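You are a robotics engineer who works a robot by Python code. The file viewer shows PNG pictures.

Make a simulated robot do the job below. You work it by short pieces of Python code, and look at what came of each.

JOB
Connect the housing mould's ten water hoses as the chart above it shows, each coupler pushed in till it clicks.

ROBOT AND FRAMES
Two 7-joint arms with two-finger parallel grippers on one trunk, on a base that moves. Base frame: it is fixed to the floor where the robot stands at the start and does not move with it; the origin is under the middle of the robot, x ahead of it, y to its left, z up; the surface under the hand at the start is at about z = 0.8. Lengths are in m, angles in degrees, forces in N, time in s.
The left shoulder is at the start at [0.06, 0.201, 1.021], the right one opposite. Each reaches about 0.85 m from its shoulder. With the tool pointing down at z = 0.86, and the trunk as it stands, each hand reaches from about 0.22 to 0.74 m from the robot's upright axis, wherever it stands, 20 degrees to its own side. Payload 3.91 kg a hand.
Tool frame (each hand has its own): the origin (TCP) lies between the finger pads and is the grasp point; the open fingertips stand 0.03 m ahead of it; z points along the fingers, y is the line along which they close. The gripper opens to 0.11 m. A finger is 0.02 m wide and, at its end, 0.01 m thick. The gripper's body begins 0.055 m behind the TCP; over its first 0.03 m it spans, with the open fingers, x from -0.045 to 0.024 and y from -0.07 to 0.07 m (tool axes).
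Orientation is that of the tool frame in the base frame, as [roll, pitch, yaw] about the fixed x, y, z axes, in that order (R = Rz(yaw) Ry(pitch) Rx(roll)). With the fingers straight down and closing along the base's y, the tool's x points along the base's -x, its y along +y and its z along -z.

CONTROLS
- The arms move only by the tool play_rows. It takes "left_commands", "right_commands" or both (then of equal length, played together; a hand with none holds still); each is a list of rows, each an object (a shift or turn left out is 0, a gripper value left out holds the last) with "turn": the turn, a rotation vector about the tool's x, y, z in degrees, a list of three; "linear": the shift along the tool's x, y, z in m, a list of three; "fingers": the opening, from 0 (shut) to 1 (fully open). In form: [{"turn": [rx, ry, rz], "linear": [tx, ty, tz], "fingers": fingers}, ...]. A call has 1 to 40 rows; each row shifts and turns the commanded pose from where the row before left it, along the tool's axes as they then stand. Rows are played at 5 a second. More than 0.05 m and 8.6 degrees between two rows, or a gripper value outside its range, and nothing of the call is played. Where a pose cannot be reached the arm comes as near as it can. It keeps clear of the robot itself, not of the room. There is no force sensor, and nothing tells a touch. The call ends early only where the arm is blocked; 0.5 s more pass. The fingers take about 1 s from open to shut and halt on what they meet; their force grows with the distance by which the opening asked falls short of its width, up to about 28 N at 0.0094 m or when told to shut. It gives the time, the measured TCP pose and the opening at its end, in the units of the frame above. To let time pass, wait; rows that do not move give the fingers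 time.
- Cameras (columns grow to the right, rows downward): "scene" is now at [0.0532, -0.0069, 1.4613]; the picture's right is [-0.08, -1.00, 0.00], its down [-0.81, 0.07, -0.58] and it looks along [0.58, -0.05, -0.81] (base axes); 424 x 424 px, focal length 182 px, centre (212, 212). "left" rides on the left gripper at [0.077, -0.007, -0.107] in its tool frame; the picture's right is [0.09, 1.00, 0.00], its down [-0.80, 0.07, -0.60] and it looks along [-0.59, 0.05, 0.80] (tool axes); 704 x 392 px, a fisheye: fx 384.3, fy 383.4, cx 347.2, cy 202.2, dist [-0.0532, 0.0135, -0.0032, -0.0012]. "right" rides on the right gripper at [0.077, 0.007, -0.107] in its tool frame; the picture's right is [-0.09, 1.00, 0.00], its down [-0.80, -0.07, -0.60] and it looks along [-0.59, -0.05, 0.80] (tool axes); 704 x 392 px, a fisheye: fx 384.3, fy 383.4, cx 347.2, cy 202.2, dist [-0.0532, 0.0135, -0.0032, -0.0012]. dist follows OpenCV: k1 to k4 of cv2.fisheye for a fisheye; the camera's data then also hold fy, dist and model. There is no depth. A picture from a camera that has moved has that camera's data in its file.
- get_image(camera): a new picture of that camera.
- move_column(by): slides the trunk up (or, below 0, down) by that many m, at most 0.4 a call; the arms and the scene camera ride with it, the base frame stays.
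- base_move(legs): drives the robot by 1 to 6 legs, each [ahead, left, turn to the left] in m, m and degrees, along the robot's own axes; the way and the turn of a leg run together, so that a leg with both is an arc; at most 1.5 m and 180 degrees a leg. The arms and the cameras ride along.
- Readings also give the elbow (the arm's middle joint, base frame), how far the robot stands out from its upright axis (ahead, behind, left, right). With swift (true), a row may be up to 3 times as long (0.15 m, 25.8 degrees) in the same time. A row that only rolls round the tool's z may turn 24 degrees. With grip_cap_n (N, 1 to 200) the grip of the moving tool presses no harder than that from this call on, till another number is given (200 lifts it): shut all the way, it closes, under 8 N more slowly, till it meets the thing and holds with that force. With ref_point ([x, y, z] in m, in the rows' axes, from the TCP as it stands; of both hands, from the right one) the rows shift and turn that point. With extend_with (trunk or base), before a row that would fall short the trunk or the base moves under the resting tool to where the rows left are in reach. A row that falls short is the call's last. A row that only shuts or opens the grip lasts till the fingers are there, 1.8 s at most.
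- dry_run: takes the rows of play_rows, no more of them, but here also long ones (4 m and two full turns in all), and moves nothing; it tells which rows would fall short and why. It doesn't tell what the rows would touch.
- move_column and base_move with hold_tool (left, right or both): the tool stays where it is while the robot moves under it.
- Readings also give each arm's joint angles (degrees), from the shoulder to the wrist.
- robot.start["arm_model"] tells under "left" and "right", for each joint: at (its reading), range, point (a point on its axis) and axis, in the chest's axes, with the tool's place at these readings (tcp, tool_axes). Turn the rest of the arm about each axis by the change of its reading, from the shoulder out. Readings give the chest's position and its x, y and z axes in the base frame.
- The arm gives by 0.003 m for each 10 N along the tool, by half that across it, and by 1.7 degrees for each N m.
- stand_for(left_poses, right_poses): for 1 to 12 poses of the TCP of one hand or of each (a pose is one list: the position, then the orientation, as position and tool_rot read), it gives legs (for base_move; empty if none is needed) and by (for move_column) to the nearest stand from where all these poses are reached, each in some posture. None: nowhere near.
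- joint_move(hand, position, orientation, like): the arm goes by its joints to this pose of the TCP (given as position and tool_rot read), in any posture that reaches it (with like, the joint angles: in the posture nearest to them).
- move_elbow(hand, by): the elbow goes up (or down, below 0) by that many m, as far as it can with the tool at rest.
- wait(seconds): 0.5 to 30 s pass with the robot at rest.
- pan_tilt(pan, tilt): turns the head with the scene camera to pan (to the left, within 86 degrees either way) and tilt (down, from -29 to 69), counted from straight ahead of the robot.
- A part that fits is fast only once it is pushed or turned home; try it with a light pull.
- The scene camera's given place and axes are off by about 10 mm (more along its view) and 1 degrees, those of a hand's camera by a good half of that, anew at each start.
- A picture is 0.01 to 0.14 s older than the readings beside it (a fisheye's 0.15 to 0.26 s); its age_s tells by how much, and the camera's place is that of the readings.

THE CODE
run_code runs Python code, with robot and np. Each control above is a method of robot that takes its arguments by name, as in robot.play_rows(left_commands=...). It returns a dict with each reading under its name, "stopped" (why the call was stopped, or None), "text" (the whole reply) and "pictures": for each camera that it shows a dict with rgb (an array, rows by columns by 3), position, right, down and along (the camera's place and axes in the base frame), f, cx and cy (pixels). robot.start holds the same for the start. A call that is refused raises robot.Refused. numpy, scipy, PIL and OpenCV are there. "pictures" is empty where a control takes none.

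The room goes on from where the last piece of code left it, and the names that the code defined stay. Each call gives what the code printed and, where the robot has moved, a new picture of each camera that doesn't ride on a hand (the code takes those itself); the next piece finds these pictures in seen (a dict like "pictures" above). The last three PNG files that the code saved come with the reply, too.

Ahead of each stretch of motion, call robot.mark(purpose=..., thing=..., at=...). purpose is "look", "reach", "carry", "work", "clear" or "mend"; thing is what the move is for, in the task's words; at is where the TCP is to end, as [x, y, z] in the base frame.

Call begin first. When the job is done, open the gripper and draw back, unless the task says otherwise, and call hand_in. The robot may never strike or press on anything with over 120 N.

Request:
begin()

```text
The code runs in /workdir/runs/start0.
clock: 0.0
left_position: [0.3608, 0.1082, 1.2689]
left_tool_rot: [179.9, -0.1, 180.0]
left_opening: 0.1101
left_joint angles: [-37.6, 13.9, 1.9, 63.7, -17.4, 114.5, 34.0]
left_elbow: [0.1265, 0.2668, 1.3455]
right_position: [0.3499, -0.142, 1.2688]
right_tool_rot: [-180.0, -0.2, 179.9]
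right_opening: 0.1099
right_joint angles: [-45.0, 9.3, -10.8, 67.5, -16.2, 114.0, 28.9]
right_elbow: [0.0991, -0.2821, 1.3489]
trunk travel left (down, up): [-0.465, 0.125]
robot x, y, heading: [-0.0009, -0.0024, -0.1]
stands out: [0.414, 0.287, 0.347, 0.357]
chest position: [0.0004, -0.0008, 1.0208]
chest axes: [[1.0, 0.0, -0.0012], [0.0, 1.0, 0.0001], [0.0012, -0.0001, 1.0]]
head pan, tilt: [-4.8, 54.2]
at 0 s; pictures: scene
```

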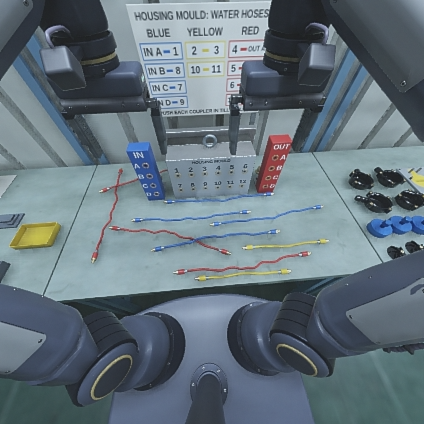

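```python
import numpy as np, cv2, json, os
from PIL import Image
print(os.getcwd(), os.listdir('.'))
print(robot.start.keys())
print(robot.start['text'] if 'text' in robot.start else '')
print(json.dumps(robot.start['arm_model'],default=lambda o:np.asarray(o).tolist()))
P={}
for c in ['scene','left','right']:
    r=robot.get_image(camera=c)
    p=r['pictures'][c]
    P[c]=p
    print(c,{k:v for k,v in p.items() if k!='rgb'})
    im=Image.fromarray(p['rgb'])
    s=3 if c=='scene' else 2
    im.resize((im.width*s,im.height*s),Image.LANCZOS).save(f'{c}0.png')
print(r.keys())
```

```text
/workdir/runs/start0 ['now.json', '.link', '.new', '.mark', '.shown', 'printed.txt', 'pics']
dict_keys(['stopped', 'text', 'clock', 'left_position', 'left_tool_rot', 'left_opening', 'left_joint angles', 'left_elbow', 'right_position', 'right_tool_rot', 'right_opening', 'right_joint angles', 'right_elbow', 'trunk travel left (down, up)', 'robot x, y, heading', 'stands out', 'chest position', 'chest axes', 'head pan, tilt', 'pictures', 'arm_model'])
clock: 0.0
left_position: [0.3608, 0.1082, 1.2689]
left_tool_rot: [179.9, -0.1, 180.0]
left_opening: 0.1101
left_joint angles: [-37.6, 13.9, 1.9, 63.7, -17.4, 114.5, 34.0]
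left_elbow: [0.1265, 0.2668, 1.3455]
right_position: [0.3499, -0.142, 1.2688]
right_tool_rot: [-180.0, -0.2, 179.9]
right_opening: 0.1099
right_joint angles: [-45.0, 9.3, -10.8, 67.5, -16.2, 114.0, 28.9]
right_elbow: [0.0991, -0.2821, 1.3489]
trunk travel left (down, up): [-0.465, 0.125]
robot x, y, heading: [-0.0009, -0.0024, -0.1]
stands out: [0.414, 0.287, 0.347, 0.357]
chest position: [0.0004, -0.0008, 1.0208]
chest axes: [[1.0, 0.0, -0.0012], [0.0, 1.0, 0.0001], [0.0012, -0.0001, 1.0]]
head pan, tilt: [-4.8, 54.2]
{"left": {"at": [-37.64, 13.93, 1.93, 63.67, -17.41, 114.46, 33.99], "range": [[-129.0, 129.0], [-84.0, 118.0], [-147.0, 147.0], [2.0, 152.0], [-164.0, 164.0], [-115.0, 115.0], [-172.0, 172.0]], "point": [[0.0589, 0.1463, -0.1509], [0.0587, 0.2015, 0.0003], [0.078, 0.2212, 0.0979], [0.1228, 0.2673, 0.3256], [0.1981, 0.2165, 0.367], [0.3581, 0.1086, 0.4551], [0.3582, 0.1086, 0.3851]], "axis": [[-0.0012, 0.343, 0.9394], [0.611, 0.7439, -0.2708], [-0.1895, -0.1947, -0.9624], [0.6366, 0.7219, -0.2714], [-0.7541, 0.5088, -0.4153], [0.559, 0.8291, 0.0007], [-0.0015, 0.0001, 1.0]], "slides": [false, false, false, false, false, false, false], "tcp": [0.3584, 0.1085, 0.2501], "tool_axes": [[-1.0, 0.0, -0.0015], [0.0, 1.0, -0.0001], [0.0015, -0.0001, -1.0]]}, "right": {"at": [-45.0, 9.33, -10.77, 67.47, -16.18, 114.01, 28.92], "range": [[-129.0, 129.0], [-84.0, 118.0], [-147.0, 147.0], [2.0, 152.0], [-164.0, 164.0], [-115.0, 115.0], [-172.0, 172.0]], "point": [[0.0589, -0.1462, -0.1509], [0.0587, -0.2013, 0.0003], [0.0702, -0.2247, 0.0983], [0.0971, -0.2793, 0.327], [0.1768, -0.2351, 0.3677], [0.3463, -0.1413, 0.4543], [0.3464, -0.1413, 0.3843]], "axis": [[0.0012, 0.3428, -0.9394], [-0.7074, 0.6643, 0.2415], [0.1135, -0.2306, 0.9664], [-0.5645, 0.7855, 0.2537], [0.7987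, 0.4422, 0.4082], [-0.4841, 0.875, -0.0007], [0.0015, 0.0, -1.0]], "slides": [false, false, false, false, false, false, false], "tcp": [0.3466, -0.1413, 0.2493], "tool_axes": [[-1.0, -0.0005, -0.0015], [-0.0005, 1.0, 0.0], [0.0015, 0.0, -1.0]]}}
scene {'position': array([ 0.0532, -0.0069,  1.4613]), 'right': array([-0.0834, -0.9965,  0.    ]), 'down': array([-0.809 ,  0.0677, -0.5839]), 'along': array([ 0.5819, -0.0487, -0.8118]), 'f': 181.9, 'cx': 212.0, 'cy': 212.0, 'age_s': 0.036}
left {'position': array([0.2848, 0.1007, 1.3753]), 'right': array([-0.0871,  0.9962, -0.0017]), 'down': array([0.8018, 0.071 , 0.5934]), 'along': array([ 0.5913,  0.0503, -0.8049]), 'f': 384.3, 'cx': 347.2, 'cy': 202.2, 'fy': 383.4, 'dist': array([-0.0532,  0.0135, -0.0032, -0.0012]), 'model': 'fisheye', 'age_s': 0.197}
right {'position': array([ 0.2731, -0.1339,  1.3764]), 'right': array([ 8.790e-02,  9.962e-01, -2.000e-04]), 'down': array([ 0.8006, -0.0705,  0.595 ]), 'along': array([ 0.5928, -0.0524, -0.8037]), 'f': 384.3, 'cx': 347.2, 'cy': 202.2, 'fy': 383.4, 'dist': array([-0.0532,  0.0135, -0.0032, -0.0012]), 'model': 'fisheye', 'age_s': 0.231}
dict_keys(['stopped', 'text', 'taken', 'pictures'])
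at 0 s; pictures: scene0.png, left0.png, right0.png
```

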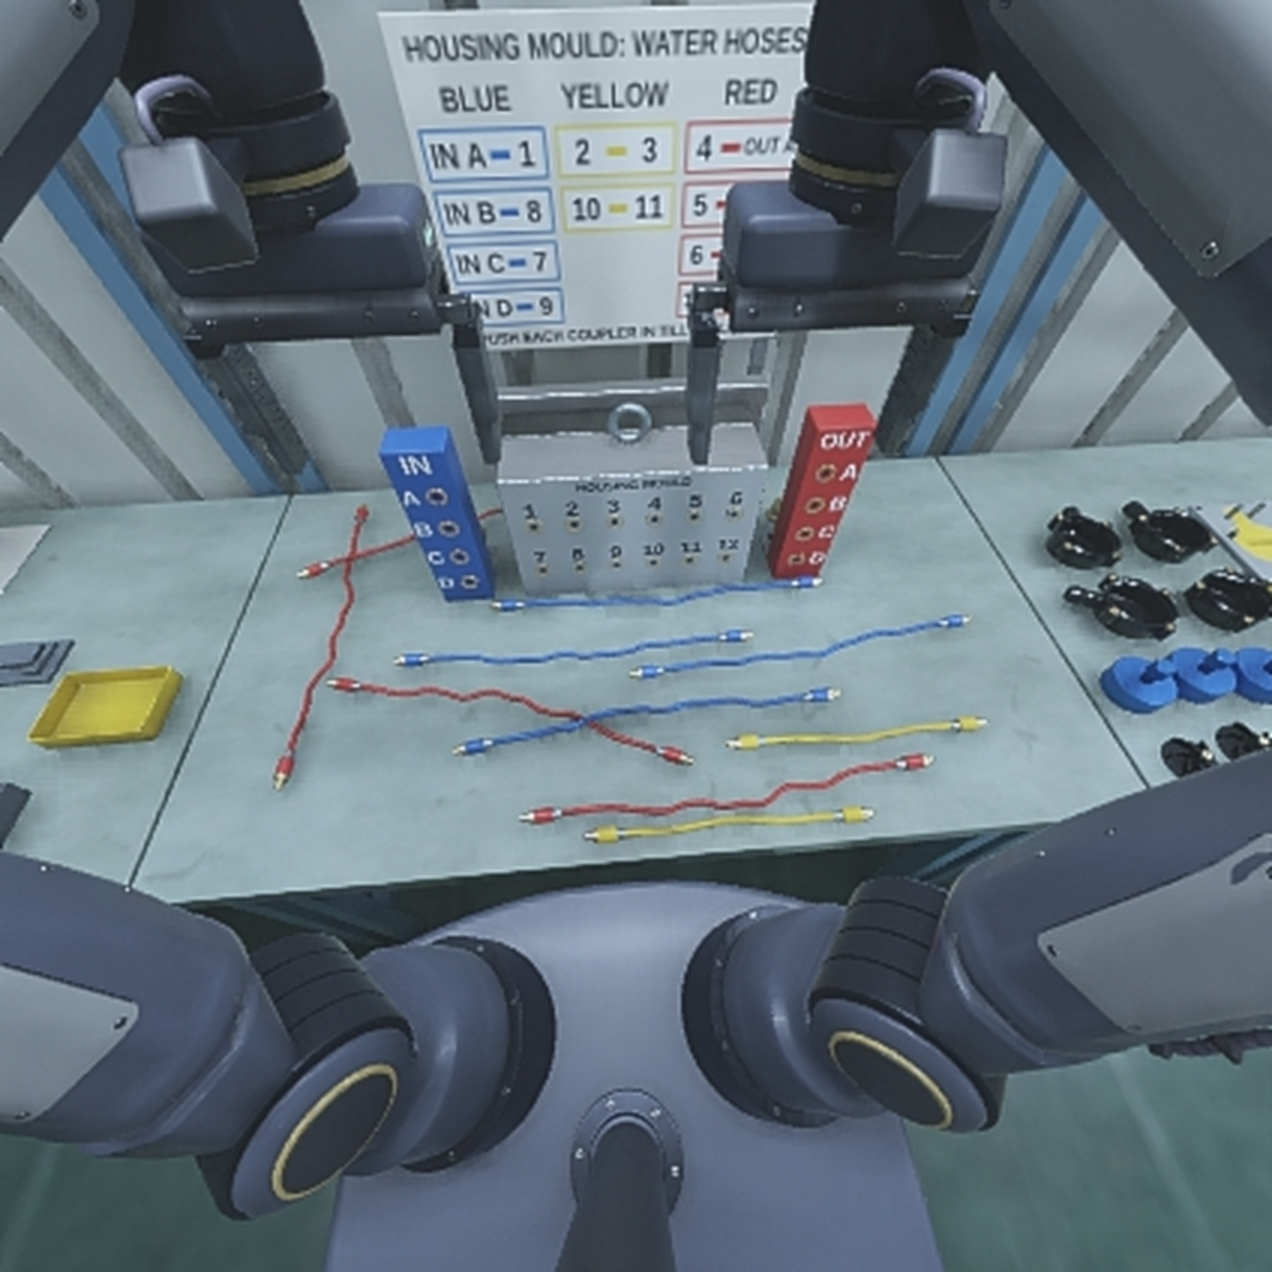

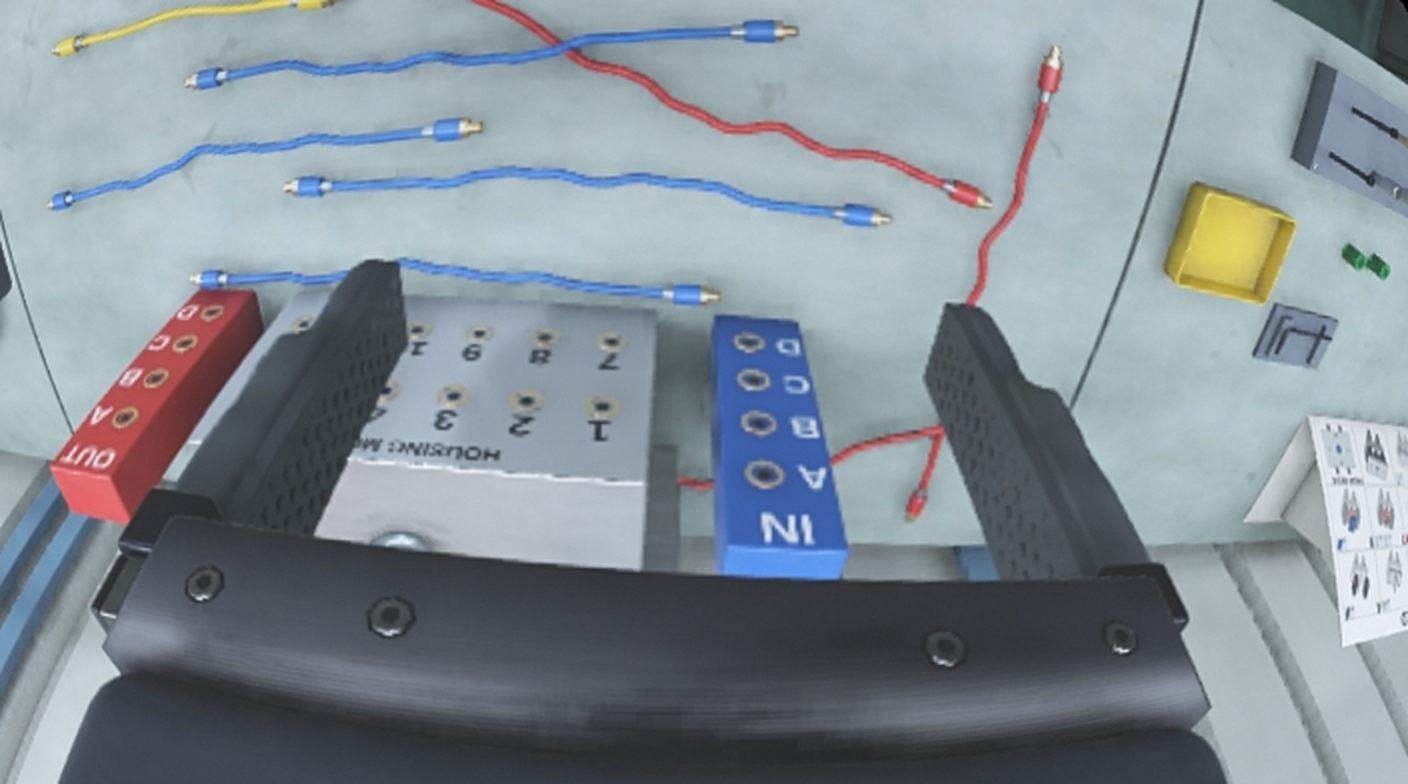

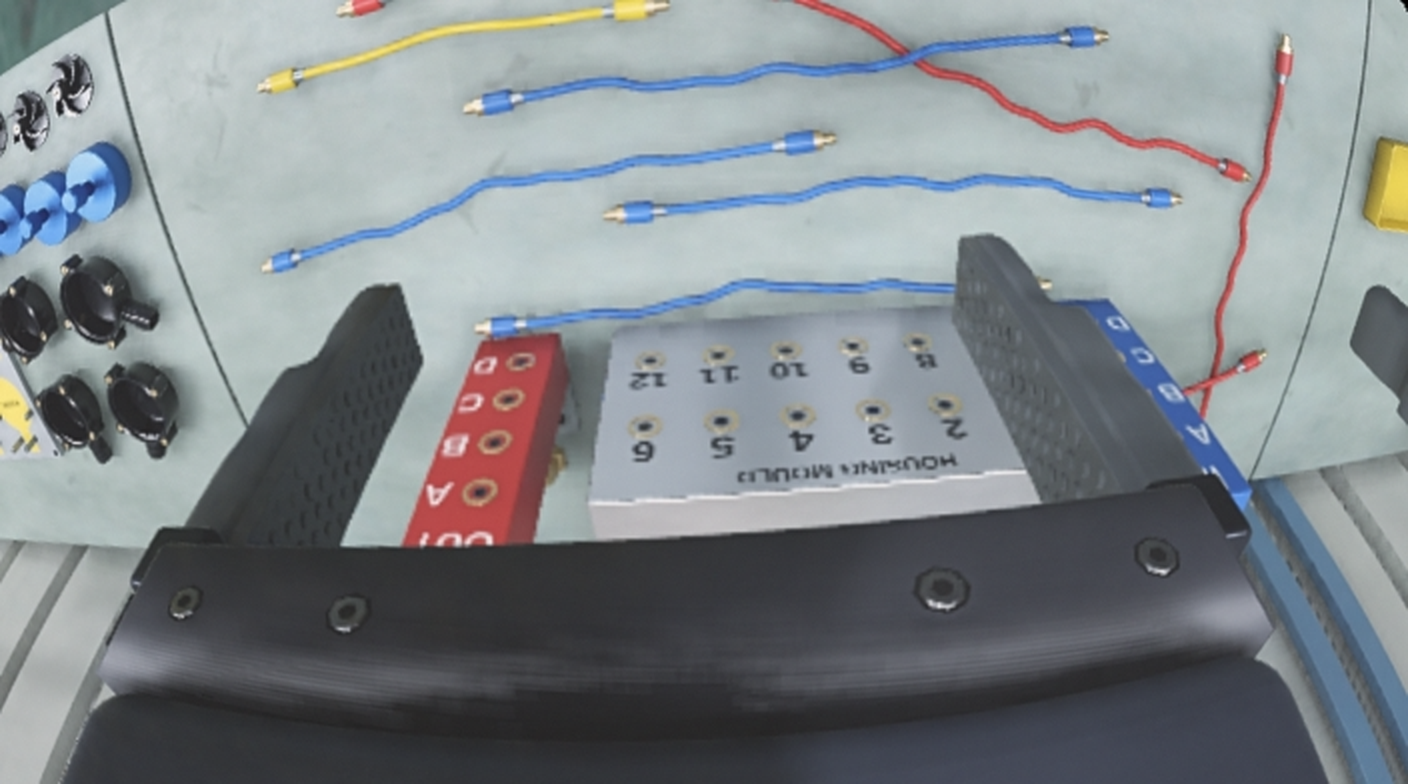

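```python
from scipy.spatial.transform import Rotation as Rot
from scipy.optimize import least_squares
def cam_R(p): return np.stack([p['right'],p['down'],p['along']],1)
def ray(p,u,v):
    if p.get('model')=='fisheye':
        x=(u-p['cx'])/p['f']; y=(v-p['cy'])/p['fy']
        td=np.hypot(x,y); k=p['dist']; t=td
        for _ in range(20):
            t=td/(1+k[0]*t**2+k[1]*t**4+k[2]*t**6+k[3]*t**8)
        s=np.sin(t)/max(td,1e-9)
        d=np.array([x*s,y*s,np.cos(t)])
    else:
        d=np.array([(u-p['cx'])/p['f'],(v-p['cy'])/p['f'],1.]); d/=np.linalg.norm(d)
    return cam_R(p)@d
def proj(p,X):
    X=np.asarray(X,float); d=(X-p['position'])@cam_R(p)
    if p.get('model')=='fisheye':
        r=np.hypot(d[...,0],d[...,1]); t=np.arctan2(r,d[...,2]); k=p['dist']
        td=t*(1+k[0]*t**2+k[1]*t**4+k[2]*t**6+k[3]*t**8); s=td/np.maximum(r,1e-12)
        return np.stack([p['cx']+p['f']*d[...,0]*s,p['cy']+p['fy']*d[...,1]*s],-1)
    return np.stack([p['cx']+p['f']*d[...,0]/d[...,2],p['cy']+p['f']*d[...,1]/d[...,2]],-1)
def onz(p,u,v,z):
    d=ray(p,u,v); return p['position']+d*(z-p['position'][2])/d[2]
def tri(obs):
    A=np.zeros((3,3));b=np.zeros(3)
    for p,u,v in obs:
        d=ray(p,u,v);M=np.eye(3)-np.outer(d,d);A+=M;b+=M@p['position']
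    X=np.linalg.solve(A,b)
    return X,[np.round(proj(p,X)-[u,v],1) for p,u,v in obs]
from PIL import ImageDraw
def crop(p,box,s,name,grid=20,marks=None):
    rgb=p['rgb'] if isinstance(p,dict) else p
    x0,y0,x1,y1=box
    im=Image.fromarray(rgb).crop(box).resize(((x1-x0)*s,(y1-y0)*s),Image.BICUBIC)
    d=ImageDraw.Draw(im)
    if grid:
        for x in range((x0//grid+1)*grid,x1,grid):
            d.line([((x-x0+.5)*s,0),((x-x0+.5)*s,8)],fill=(255,0,255));d.text(((x-x0+.5)*s+2,8),str(x),fill=(255,0,255))
        for y in range((y0//grid+1)*grid,y1,grid):
            d.line([(0,(y-y0+.5)*s),(8,(y-y0+.5)*s)],fill=(255,0,255));d.text((10,(y-y0+.5)*s-4),str(y),fill=(255,0,255))
    if marks is not None:
        for m in marks:
            x,y=(m[0]-x0+.5)*s,(m[1]-y0+.5)*s
            d.line([(x-4,y),(x+4,y)],fill=(0,255,0));d.line([(x,y-4),(x,y+4)],fill=(0,255,0))
    if name: im.save(name)
    return im
np.set_printoptions(precision=4,suppress=True,linewidth=160)
crop(P['scene'],(80,120,340,300),5,'a.png')
crop(P['left'],(10,100,480,300),3,'b.png')
crop(P['right'],(180,110,650,300),3,'c.png')
```

```text
at 0 s; pictures: a.png, b.png, c.png
```

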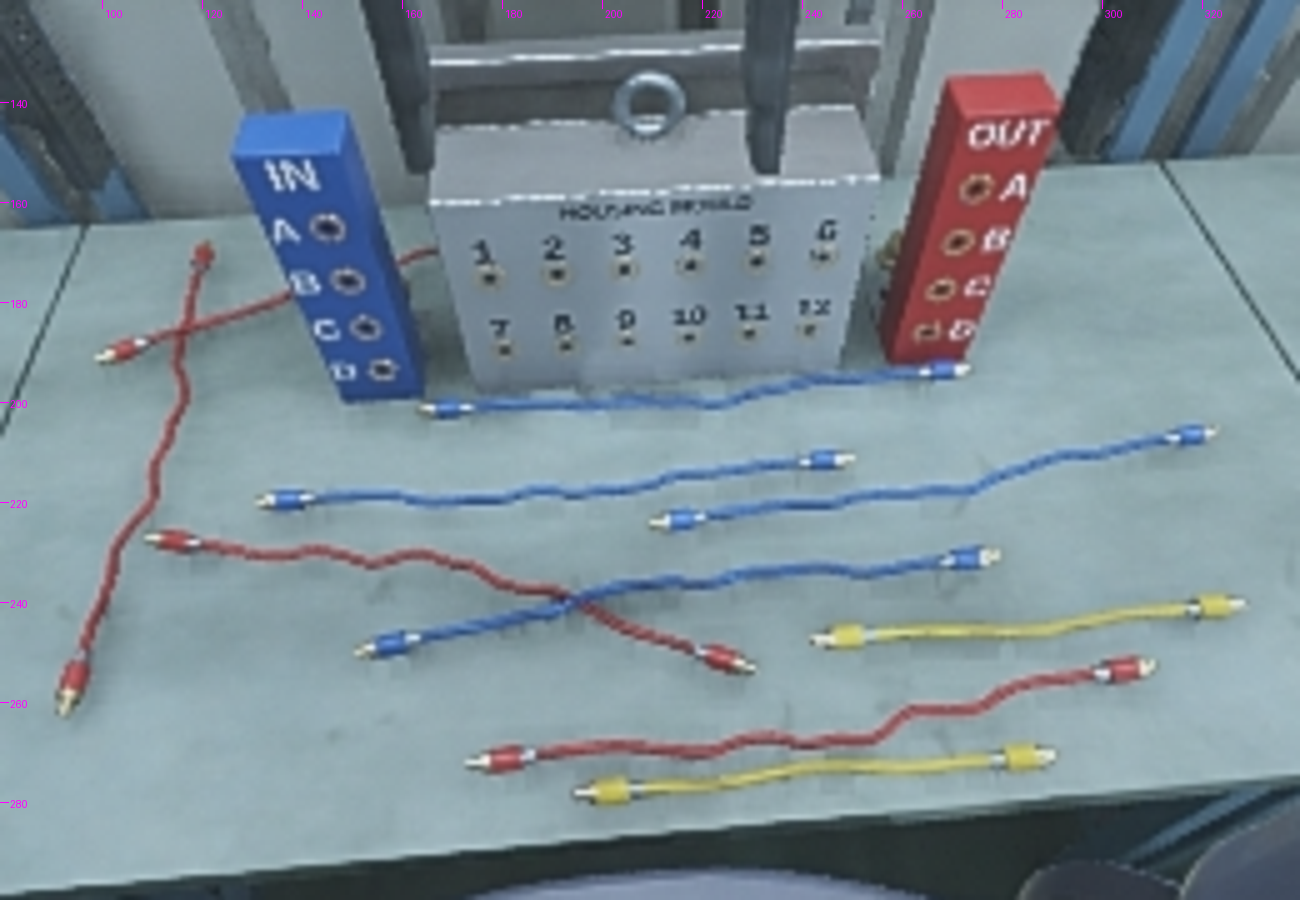

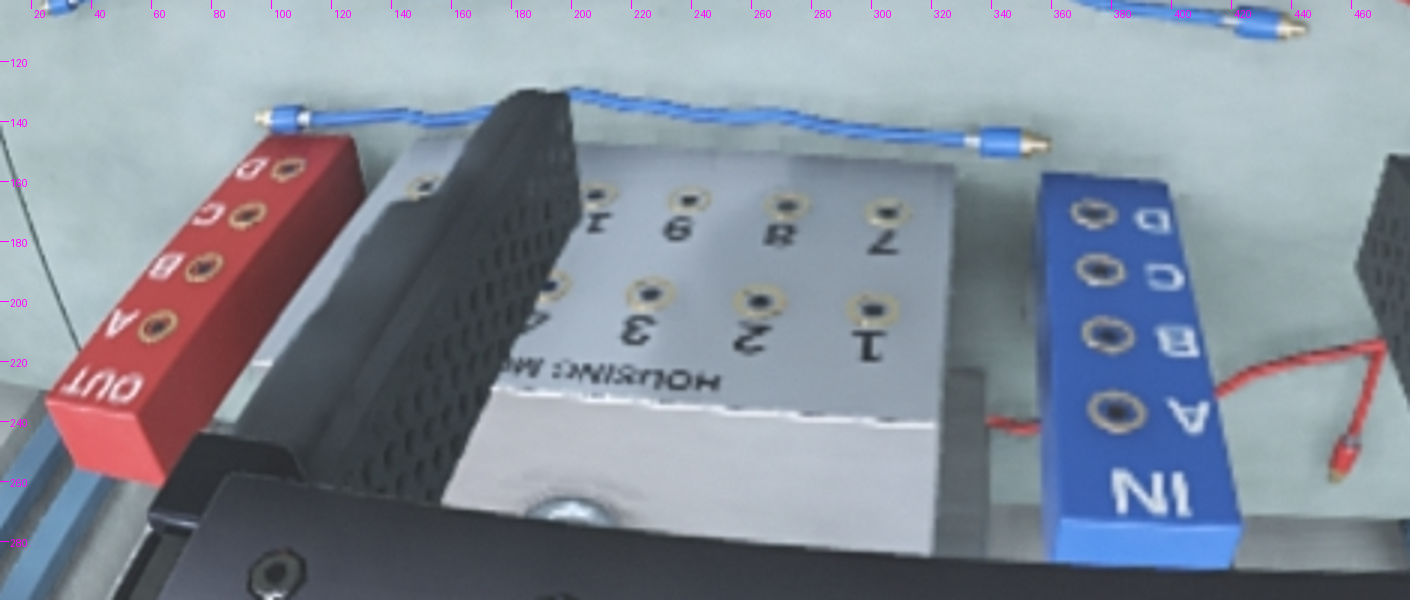

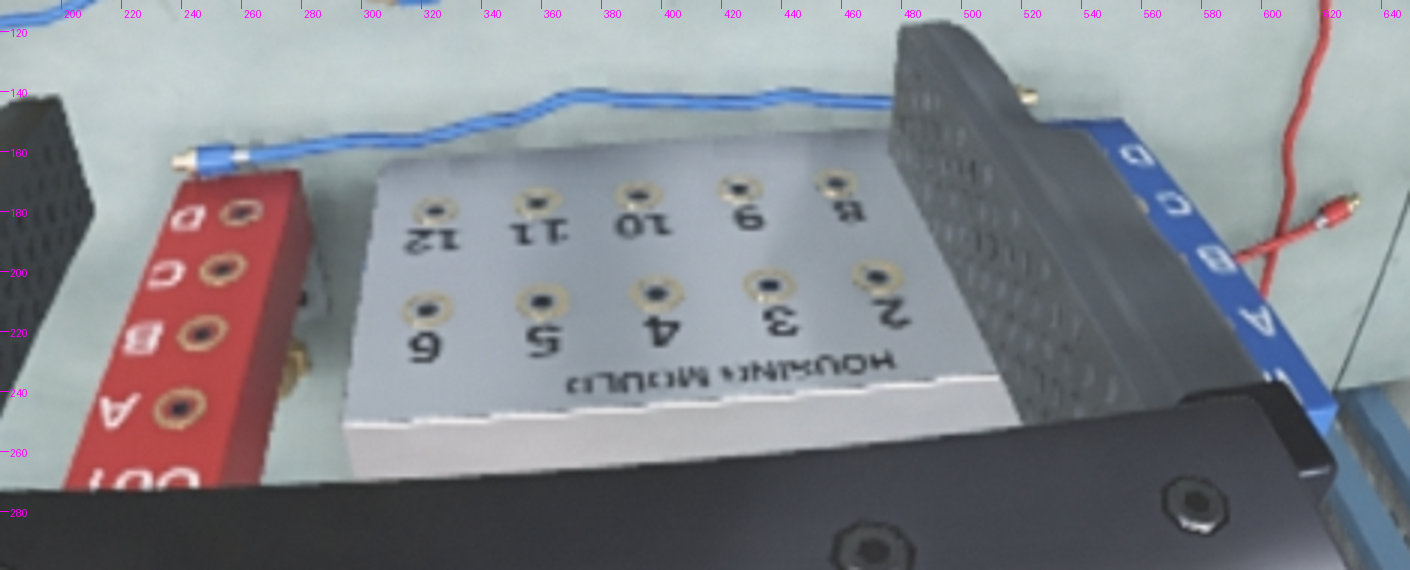

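```python
def cv(x0,y0,s): return lambda X,Y:(x0+X/s-.5,y0+Y/s-.5)
S=cv(80,120,5);L=cv(10,100,3);Rr=cv(180,110,3)
obs={'scene':{1:S(489,278),2:S(557,274),3:S(624,270),4:S(691,265),5:S(757,261),6:S(823,257),7:S(504,350),8:S(566,345),9:S(627,341),10:S(688,337),11:S(749,333),12:S(809,329),
 'IA':S(328,228),'IB':S(348,281),'IC':S(366,327),'ID':S(382,370),'OA':S(976,188),'OB':S(958,242),'OC':S(941,289),'OD':S(927,332)},
'left':{1:L(874,310),2:L(760,301),3:L(651,293),4:L(548,286),7:L(888,212),8:L(787,206),9:L(690,200),10:L(595,194),12:L(426,186),'IA':L(1117,412),'IB':L(1108,335),'IC':L(1100,270),'ID':L(1094,213),'OA':L(157,326),'OB':L(204,268),'OC':L(247,215),'OD':L(288,169)},
'right':{2:Rr(877,277),3:Rr(770,285),4:Rr(657,293),5:Rr(542,301),6:Rr(428,310),8:Rr(836,183),9:Rr(739,189),10:Rr(638,195),11:Rr(538,203),12:Rr(435,211),'OA':Rr(180,408),'OB':Rr(202,333),'OC':Rr(223,269),'OD':Rr(241,212)}}
port0={}
for k in obs['scene']:
    o=[(P[c],*obs[c][k]) for c in obs if k in obs[c]]
    X,res=tri(o); port0[k]=X
    print(k,X,res, tri(o[1:])[0] if len(o)==3 else '')
F=lambda X,Y:(X/2-.5,Y/2-.5)
for n,(a,b,c) in {'B3R':(S(970,557),F(205,78),F(496,102)),'B3L':(S(392,644),F(763,30),F(1084,37)),'B2L':(S(683,520),F(447,128),F(802,142)),'B1L':(S(290,499),F(860,215),F(1160,197)),'B1R':(S(826,460),F(311,186),F(637,212)),'B2R':(S(1192,435),F(61,200),F(284,261))}.items():
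    print(n,tri([(P['scene'],*a),(P['left'],*b),(P['right'],*c)]),tri([(P['left'],*b),(P['right'],*c)])[0])
```

```text
1 [0.5536 0.0727 1.0109] [array([ 1. , -1.1]), array([ 3.4, -2.9])] 
2 [0.5916 0.0186 0.9674] [array([3.2, 0.6]), array([3.8, 1. ]), array([5.1, 1. ])] [0.5939 0.0125 0.9621]
3 [ 0.5905 -0.0331  0.9688] [array([2.9, 0.5]), array([3. , 0.9]), array([5.4, 1. ])] [ 0.594  -0.0394  0.962 ]
4 [ 0.5899 -0.085   0.9702] [array([2.7, 0.6]), array([2.1, 0.9]), array([5.7, 1.3])] [ 0.5948 -0.092   0.961 ]
5 [ 0.612  -0.1385  0.947 ] [array([1.6, 1.3]), array([4.8, 3.7])] 
6 [ 0.6066 -0.1918  0.9534] [array([1.7, 1.1]), array([4.9, 3.1])] 
7 [0.5557 0.0721 0.9336] [array([ 1.1, -1.1]), array([ 3.6, -2.7])] 
8 [0.5897 0.018  0.8888] [array([3. , 0.5]), array([3.4, 0.7]), array([4.9, 1.1])] [0.5927 0.0118 0.8814]
9 [ 0.5893 -0.0335  0.8894] [array([2.8, 0.5]), array([2.7, 0.7]), array([5.3, 1.1])] [ 0.5936 -0.0402  0.8798]
10 [ 0.5874 -0.0853  0.8919] [array([2.8, 0.5]), array([2.1, 0.7]), array([5.7, 1.1])] [ 0.593  -0.093   0.8802]
11 [ 0.607  -0.1378  0.8681] [array([1.6, 1.1]), array([4.6, 3.1])] 
12 [ 0.5866 -0.1876  0.8938] [array([2.3, 0.5]), array([0.9, 0.8]), array([5.5, 0.9])] [ 0.5942 -0.1977  0.8789]
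IA [0.5446 0.1656 1.0711] [array([ 1.7, -1.5]), array([ 5.8, -3.9])] 
IB [0.5497 0.1669 1.0201] [array([ 1.8, -1.4]), array([ 5.7, -3.5])] 
IC [0.553  0.1673 0.9708] [array([ 1.7, -1.3]), array([ 5.4, -3.1])] 
ID [0.5567 0.1685 0.9186] [array([ 1.7, -1.2]), array([ 5.1, -2.8])] 
OA [ 0.5853 -0.2908  1.0331] [array([2. , 0.8]), array([-0.3,  0.9]), array([5.7, 1.5])] [ 0.5953 -0.3047  1.019 ]
OB [ 0.5856 -0.2913  0.9825] [array([1.9, 0.6]), array([-0.1,  0.6]), array([5.4, 1.4])] [ 0.5953 -0.3051  0.9673]
OC [ 0.5835 -0.2898  0.9352] [array([2. , 0.5]), array([-0. ,  0.7]), array([5.3, 1. ])] [ 0.5932 -0.3038  0.9185]
OD [ 0.5835 -0.2903  0.885 ] [array([1.9, 0.4]), array([0.2, 0.3]), array([4.9, 1. ])] [ 0.5927 -0.3039  0.8676]
B3R (array([ 0.3836, -0.2804,  0.848 ]), [array([ 1.8, -0.2]), array([ 0.9, -0.3]), array([ 3.7, -0. ])]) [ 0.3849 -0.2879  0.8405]
B3L (array([0.354 , 0.1594, 0.8333]), [array([ 2.8, -0.1]), array([ 4.7, -0.7]), array([2.5, 1.2])]) [0.3537 0.1528 0.837 ]
B2L (array([ 0.4394, -0.0656,  0.8413]), [array([ 2.4, -0.1]), array([ 2.9, -0.4]), array([4. , 0.5])]) [ 0.4402 -0.071   0.838 ]
B1L (array([0.4885, 0.2519, 0.8348]), [array([3.1, 0.3]), array([ 5. , -0.2]), array([2.3, 1.5])]) [0.4862 0.2431 0.8395]
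B1R (array([ 0.4863, -0.1896,  0.8419]), [array([2.1, 0.2]), array([0.9, 0.1]), array([4.7, 0.8])]) [ 0.49   -0.1979  0.8294]
B2R (array([ 0.4792, -0.4934,  0.8531]), [array([0.9, 0.2]), array([-0.4,  0.4]), array([ 2.3, -0. ])]) [ 0.4839 -0.5079  0.8389]
at 0 s; pictures: none, as the robot has not moved
```

```python
import copy
def corr(p,d):
    q=dict(p); Rc=cam_R(p); U,_,Vt=np.linalg.svd(Rc); Rc=U@Vt
    q['position']=p['position']+Rc@d[:3]
    R2=Rc@Rot.from_rotvec(d[3:]).as_matrix()
    q['right'],q['down'],q['along']=R2[:,0],R2[:,1],R2[:,2]
    return q
obs['scene'].update({'B3R':S(970,557),'B3L':S(392,644),'B2L':S(683,520),'B1L':S(290,499),'B1R':S(826,460),'B2R':S(1192,435),'B0L':S(447,409),'B0R':S(944,370),'Y1L':S(848,637),'Y1R':S(1217,605),'R1L':S(177,541),'R3N':S(74,678)})
obs['left'].update({'B3R':F(205,78),'B3L':F(763,30),'B2L':F(447,128),'B1L':F(860,215),'B1R':F(311,186),'B2R':F(61,200),'B0L':L(1000,143),'B0R':L(286,119),'Y1R':F(67,45),'R1L':F(965,193),'R3N':F(1050,78)})
obs['right'].update({'B3R':F(496,102),'B3L':F(1084,37),'B2L':F(802,142),'B1L':F(1160,197),'B1R':F(637,212),'B2R':F(284,261),'B0R':Rr(216,159),'Y1L':F(631,9),'Y1R':F(283,81),'R1L':F(1234,169),'R3N':F(1284,64)})
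keys=list(obs['scene']); cams=['scene','left','right']
X0=np.array([tri([(P[c],*obs[c][k]) for c in obs if k in obs[c]])[0] for k in keys])
sig=np.array([[.006,.006,.01,.01,.01,.01],[.0035,.0035,.005,.006,.006,.006],[.0035,.0035,.005,.006,.006,.006]])
def fun(x):
    D=x[:18].reshape(3,6);X=x[18:-1].reshape(-1,3);r=[(D/sig).ravel()]
    for i,c in enumerate(cams):
        q=corr(P[c],D[i]);idx=[j for j,k in enumerate(keys) if k in obs[c]]
        r.append(((proj(q,X[idx])-np.array([obs[c][keys[j]] for j in idx]))/0.4).ravel())
    r.append(np.array([(X[j,2]-x[-1])/0.001 for j,k in enumerate(keys) if isinstance(k,str) and k[0] in 'BYR']))
    for row in ([1,2,3,4,5,6],[7,8,9,10,11,12],['IA','OA'],['ID','OD']):
        z=X[[keys.index(k) for k in row],2]; r.append((z-z.mean())/0.0005)
    return np.concatenate(r)
sol=least_squares(fun,np.r_[np.zeros(18),X0.ravel(),0.84])
D0=sol.x[:18].reshape(3,6);print(D0,sol.cost,sol.x[-1])
for k,X in zip(keys,sol.x[18:-1].reshape(-1,3)): print(k,X)
zc=sol.x[-1]
qs=corr(P['scene'],D0[0])
ends={'B0':[(420,409),(970,370)],'B1':[(257,502),(855,459)],'B2':[(650,523),(1217,432)],'B3':[(355,654),(1001,555)],'Y1':[(810,641),(1247,603)],'Y2':[(574,794),(1057,756)],'R1':[(146,538),(757,669)],'R2':[(466,764),(1156,666)],'R3':[(62,715),(206,243)],'R4':[(96,359),(436,251)],'edge':[(0,897),(1300,777)],'back':[(0,226),(1300,155)]}
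for k,v in ends.items():
    a,b=[onz(qs,*S(*e),zc) for e in v]; print(k,a,b,np.linalg.norm(a-b).round(3))
crop(P['left'],(60,110,330,300),5,'a.png')
crop(P['left'],(330,0,560,130),6,'b.png')
```

```text
[[ 0.011  -0.001   0.007  -0.0072  0.0073  0.0064]
 [ 0.0025 -0.0013 -0.0018 -0.0042  0.0032 -0.0021]
 [ 0.0015  0.0013  0.0005 -0.0018 -0.0067 -0.0003]] 21.707960737644004 0.8215382280425239
1 [0.6033 0.0677 0.9522]
2 [0.6033 0.0139 0.9521]
3 [ 0.6033 -0.0394  0.9522]
4 [ 0.6036 -0.0931  0.9521]
5 [ 0.6035 -0.147   0.9522]
6 [ 0.6041 -0.2007  0.9522]
7 [0.6026 0.0667 0.8679]
8 [0.6032 0.0131 0.8679]
9 [ 0.6033 -0.0402  0.8678]
10 [ 0.6029 -0.0944  0.8679]
11 [ 0.6036 -0.1473  0.8678]
12 [ 0.6036 -0.2016  0.8678]
IA [0.6029 0.1763 1.012 ]
IB [0.6026 0.1759 0.9592]
IC [0.6005 0.1748 0.9099]
ID [0.6017 0.1752 0.8547]
OA [ 0.6039 -0.3105  1.0121]
OB [ 0.6044 -0.3114  0.9584]
OC [ 0.6029 -0.3106  0.9077]
OD [ 0.603  -0.3113  0.8546]
B3R [ 0.3901 -0.2965  0.8222]
B3L [0.3573 0.1578 0.8217]
B2L [ 0.4466 -0.0721  0.8221]
B1L [0.4948 0.2519 0.8215]
B1R [ 0.4952 -0.2008  0.8206]
B2R [ 0.4927 -0.5248  0.8213]
B0L [0.5816 0.1231 0.8216]
B0R [ 0.5863 -0.3296  0.8214]
Y1L [ 0.3331 -0.1867  0.8213]
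Y1R [ 0.3325 -0.4737  0.8217]
R1L [0.4625 0.3352 0.8219]
R3N [0.3525 0.3852 0.8212]
B0 [0.5826 0.1485 0.8215] [ 0.5829 -0.3535  0.8215] 0.502
B1 [0.4954 0.277  0.8215] [ 0.4933 -0.2262  0.8215] 0.503
B2 [ 0.4453 -0.0456  0.8215] [ 0.4929 -0.5489  0.8215] 0.506
B3 [0.3518 0.1825 0.8215] [ 0.3899 -0.3221  0.8215] 0.506
Y1 [ 0.331  -0.1564  0.8215] [ 0.3311 -0.4984  0.8215] 0.342
Y2 [0.2353 0.0242 0.8215] [ 0.2301 -0.3118  0.8215] 0.336
R1 [0.4684 0.3604 0.8215] [ 0.3127 -0.1134  0.8215] 0.499
R2 [0.2624 0.0978 0.8215] [ 0.2879 -0.4075  0.8215] 0.506
R3 [0.324  0.3858 0.8215] [0.8234 0.3811 0.8215] 0.499
R4 [0.6699 0.4515 0.8215] [0.7898 0.1448 0.8215] 0.329
edge [0.205  0.3911 0.8215] [ 0.2007 -0.4735  0.8215] 0.865
back [0.8697 0.6004 0.8215] [ 0.862  -0.8164  0.8215] 1.417
at 0 s; pictures: a.png, b.png
```

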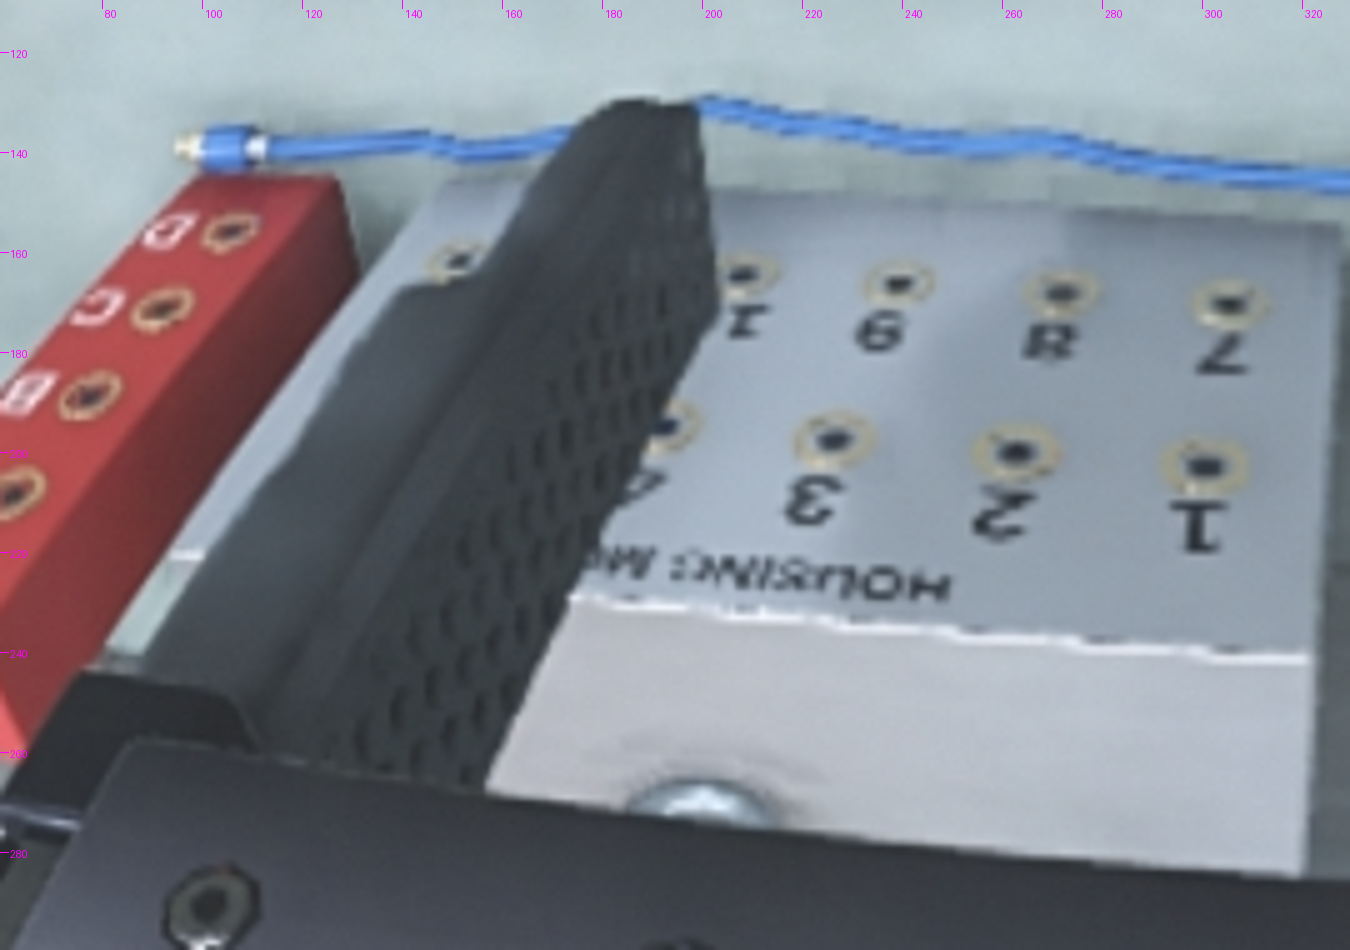

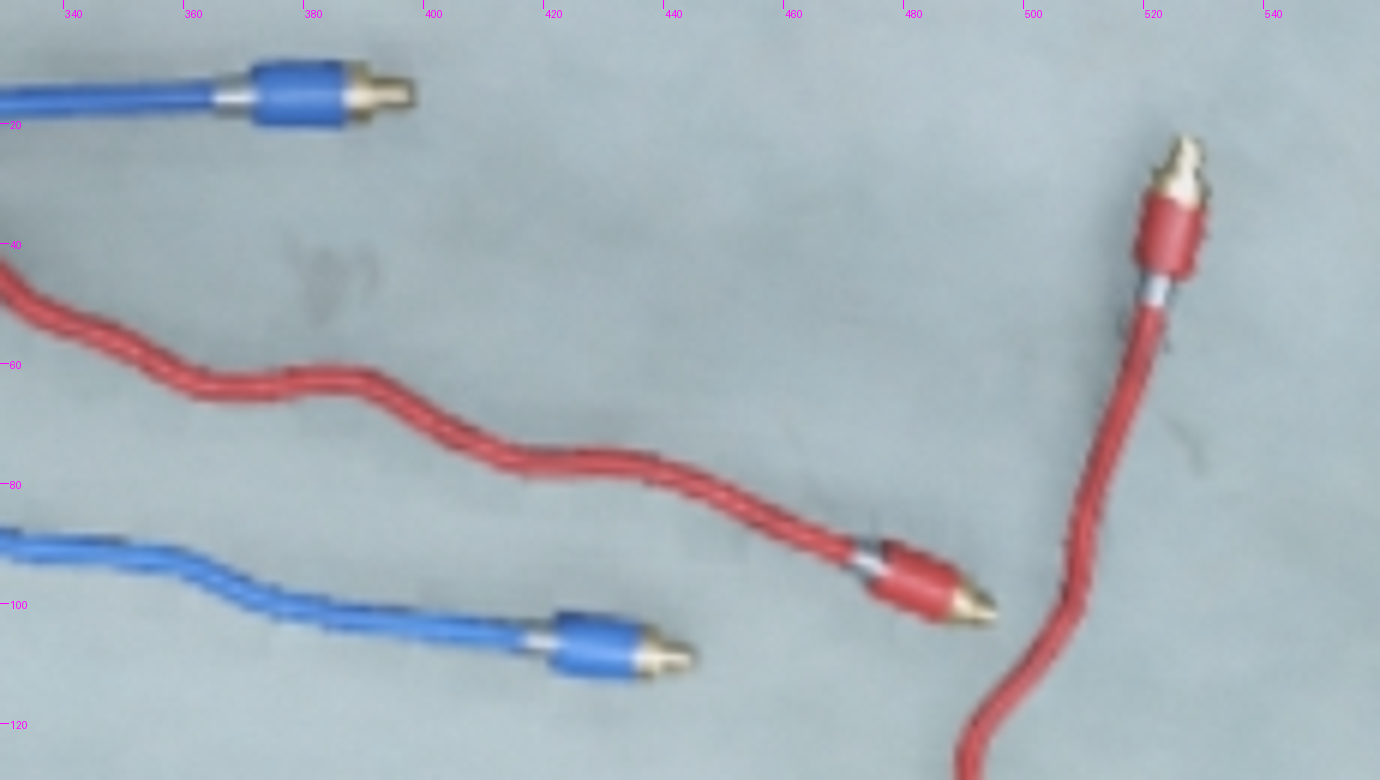

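```python
import time
from scipy.spatial.transform import Slerp
ST={'r':robot.start}
def rpy2R(a): return Rot.from_euler('xyz',a,degrees=True).as_matrix()
def R2rpy(R): return Rot.from_matrix(R).as_euler('xyz',degrees=True)
def meas(h,r=None):
    r=r or ST['r']; return np.array(r[h+'_position'],float),rpy2R(r[h+'_tool_rot'])
def Rg(psi,th=30,roll=0):
    ps,t=np.radians(psi),np.radians(th)
    f=np.array([np.cos(ps),np.sin(ps),0]);e=np.array([0,0,1.])
    z=np.sin(t)*f-np.cos(t)*e;x=-np.cos(t)*f-np.sin(t)*e
    return Rot.from_rotvec(f*np.radians(roll)).as_matrix()@np.stack([x,np.cross(z,x),z],1)
GT=np.array([0.001,0,0.0283])
def gpose(G,psi,th=30,roll=0,back=0):
    R=Rg(psi,th,roll); return (np.array(G,float)-R@GT-back*R[:,2],R)
CMD={h:meas(h) for h in ('left','right')}
FING={'left':1.0,'right':1.0}
def ang(Ra,Rb): return np.degrees(np.linalg.norm(Rot.from_matrix(Ra.T@Rb).as_rotvec()))
def lerp(a,b,t):
    rv=Rot.from_matrix(a[1].T@b[1]).as_rotvec()
    return (a[0]+(b[0]-a[0])*t,a[1]@Rot.from_rotvec(rv*t).as_matrix())
def path(start,wps,v=0.04,w=7.5,n=None,ease=True,smooth=0.0):
    """poses per row through way points, corners rounded"""
    pts=[start]+list(wps)
    cost=[max(np.linalg.norm(b[0]-a[0])/v,ang(a[1],b[1])/w,1e-6) for a,b in zip(pts,pts[1:])]
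    cum=np.r_[0,np.cumsum(cost)];T=cum[-1]
    def at(s):
        s=min(max(s,0),T);i=min(np.searchsorted(cum,s,side='right')-1,len(cost)-1)
        return lerp(pts[i],pts[i+1],(s-cum[i])/cost[i])
    N=n or max(1,int(np.ceil(T+(1.0 if ease and T>1.5 else 0))))
    sp=np.ones(N)
    if ease and N>2: sp[0]=sp[-1]=0.5
    s=np.cumsum(sp)/sp.sum()*T
    out=[]
    for si in s:
        k=min(smooth,si,T-si)
        if k>1e-6:
            a,b,c=at(si-k),at(si),at(si+k); out.append(lerp(b,lerp(a,c,.5),.5))
        else: out.append(at(si))
    return out
def torows(start,poses,fing=None):
    rows=[];p,R=start
    for i,(q,Q) in enumerate(poses):
        row={'linear':(R.T@(q-p)).tolist(),'turn':np.degrees(Rot.from_matrix(R.T@Q).as_rotvec()).tolist()}
        if fing is not None:
            f=fing[i] if isinstance(fing,(list,np.ndarray)) else fing
            if f is not None: row['fingers']=float(f)
        rows.append(row);p,R=q,Q
    return rows
def status(r,hs=('left','right')):
    for h in hs:
        p,R=meas(h,r)
        print(f"{h} tcp {p} err_mm {np.round((p-CMD[h][0])*1e3,1)} rot_err {np.round(np.degrees(Rot.from_matrix(R@CMD[h][1].T).as_rotvec()),2)} open {r[h+'_opening']} q {r[h+'_joint angles']} elb {r[h+'_elbow']}")
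    print('t',r['clock'],'chest',r['chest position'],'stopped',r['stopped'])
def play(left=None,right=None,fl=None,fr=None,dry=False,quiet=False,**kw):
    PP={'left':left,'right':right};FF={'left':fl,'right':fr}
    N=max(len(x) for x in PP.values() if x is not None)
    args={}
    for h,x in PP.items():
        if x is None: continue
        x=list(x)+[x[-1]]*(N-len(x));PP[h]=x
        f=FF[h]
        if isinstance(f,list): f=f+[f[-1]]*(N-len(f))
        args[h+'_commands']=torows(CMD[h],x,f)
    if dry:
        r=robot.dry_run(**args);print(r['text']);return r
    r=robot.play_rows(**args,**kw);ST['r']=r
    for h,x in PP.items():
        if x is not None: CMD[h]=x[-1]
    if not quiet or r['stopped']: status(r,[h for h in PP if PP[h] is not None])
    if r['stopped']:
        print(r['text'])
        for h in PP:
            if PP[h] is not None: CMD[h]=meas(h)
    return r
SHOTS=[]
def snap(c,wait=0.0):
    if wait: time.sleep(wait)
    p=robot.get_image(camera=c)['pictures'][c];p['cam']=c
    if c!='scene': p['tool']=meas(c);p['open']=ST['r'][c+'_opening']
    p['id']=len(SHOTS);SHOTS.append(p);return p
for c in cams:
    P[c]['cam']=c;P[c]['id']=len(SHOTS)
    if c!='scene': P[c]['tool']=meas(c)
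    SHOTS.append(P[c])
def show(p,name,s=2,flip=False):
    im=Image.fromarray(p['rgb'])
    if flip: im=im.rotate(180)
    im.resize((im.width*s,im.height*s),Image.BICUBIC).save(name)
# finger tip in tool frame
p=corr(P['left'],D0[1]);tp,tR=P['left']['tool']
for uv,y in [((198.9,130.5),-.055),((203.1,173.1),-.055),((472.5,151.5),.055),((461.5,187),.055)]:
    o=tR.T@(p['position']-tp);d=tR.T@ray(p,*uv);print(o+d*(y-o[1])/d[1])
HL=gpose([0.497,0.255,0.822],90,back=0.10);HR=gpose([0.497,-0.203,0.822],-90,back=0.10)
pl=path(CMD['left'],[HL]);pr=path(CMD['right'],[HR]);print(len(pl),len(pr))
play(pl+[gpose([0.497,0.255,0.822],90)],pr+[gpose([0.497,-0.203,0.822],-90)],dry=True)
print(robot.get_image(camera='left')['text'])
```

```text
[ 0.0158 -0.055   0.0154]
[-0.0027 -0.055   0.0145]
[0.0075 0.055  0.0316]
[-0.0115  0.055   0.0322]
14 14
every row is in reach
taken
at 0 s; pictures: scene
```

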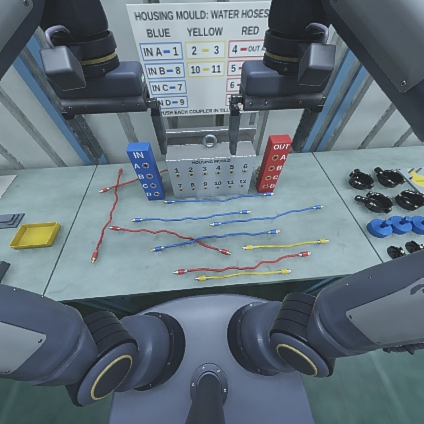

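```python
robot.mark(purpose='reach',thing='blue hose for IN D - 9, both couplers',at=gpose([0.497,0.255,0.822],90)[0].tolist())
play(pl[:5],pr[:5],fl=0.42,fr=0.42)
a=[snap('left',.35),snap('right'),snap('scene')]
play(pl[5:9],pr[5:9])
b=[snap('left',.35),snap('right'),snap('scene')]
play(pl[9:],pr[9:])
c=[snap('left',.35),snap('right'),snap('scene')]
def sheet(ps,name,cols=2,s=1,flip=False):
    ims=[p['rgb'][::-1,::-1] if flip else p['rgb'] for p in ps]
    while len(ims)%cols: ims.append(np.zeros_like(ims[0]))
    im=np.vstack([np.hstack(ims[i:i+cols]) for i in range(0,len(ims),cols)])
    Image.fromarray(im).resize((int(im.shape[1]*s),int(im.shape[0]*s)),Image.BICUBIC).save(name)
sheet([a[0],a[1],b[0],b[1],c[0],c[1]],'a.png')
crop(c[2],(110,0,300,130),6,'b.png',grid=0)
crop(a[2],(110,0,300,130),6,'c.png',grid=0)
print([x['id'] for x in a+b+c])
```

```text
left tcp [0.4092 0.1382 1.1535] err_mm [1.3 1.1 0.7] rot_err [-0.07 -0.26 -0.21] open 0.046 q [-36.0, 13.4, -4.4, 85.6, -27.4, 92.1, 62.6] elb [0.1242, 0.2702, 1.3458]
right tcp [ 0.401  -0.1407  1.154 ] err_mm [0.2 0.5 1.2] rot_err [-0.19 -0.2   0.04] open 0.0459 q [-44.7, 12.3, -14.7, 87.0, -25.7, 91.4, 61.2] elb [0.1132, -0.2669, 1.3495]
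t 1.5 chest [0.0006, -0.0006, 1.0209] stopped None
left tcp [0.4501 0.1617 1.0516] err_mm [ 0.2 -1.1  1.9] rot_err [-0.17  0.07 -0.19] open 0.046 q [-34.8, 23.0, -11.6, 93.9, -35.1, 78.1, 92.5] elb [0.1675, 0.2348, 1.3384]
right tcp [ 0.4459 -0.1402  1.0499] err_mm [-0.2  0.3  0.3] rot_err [-0.11  0.03  0.09] open 0.0459 q [-43.9, 25.3, -20.5, 93.6, -30.9, 76.9, 92.3] elb [0.1637, -0.211, 1.3425]
t 3.5 chest [0.0008, -0.0006, 1.0208] stopped None
left tcp [0.497  0.1898 0.9346] err_mm [ 0.  -1.9  1. ] rot_err [-0.  -0.   0.1] open 0.046 q [-32.1, 43.0, -21.3, 90.2, -36.7, 68.2, 124.5] elb [0.2534, 0.1689, 1.2929]
right tcp [ 0.4972 -0.1395  0.9345] err_mm [0.2 0.2 0.9] rot_err [-0.1  -0.09  0.05] open 0.0459 q [-41.3, 48.6, -28.1, 86.5, -28.2, 69.4, 123.5] elb [0.2536, -0.1205, 1.2881]
t 5.0 chest [0.0033, -0.0006, 1.0221] stopped None
[3, 4, 5, 6, 7, 8, 9, 10, 11]
at 5 s; pictures: scene, a.png, b.png, c.png
```

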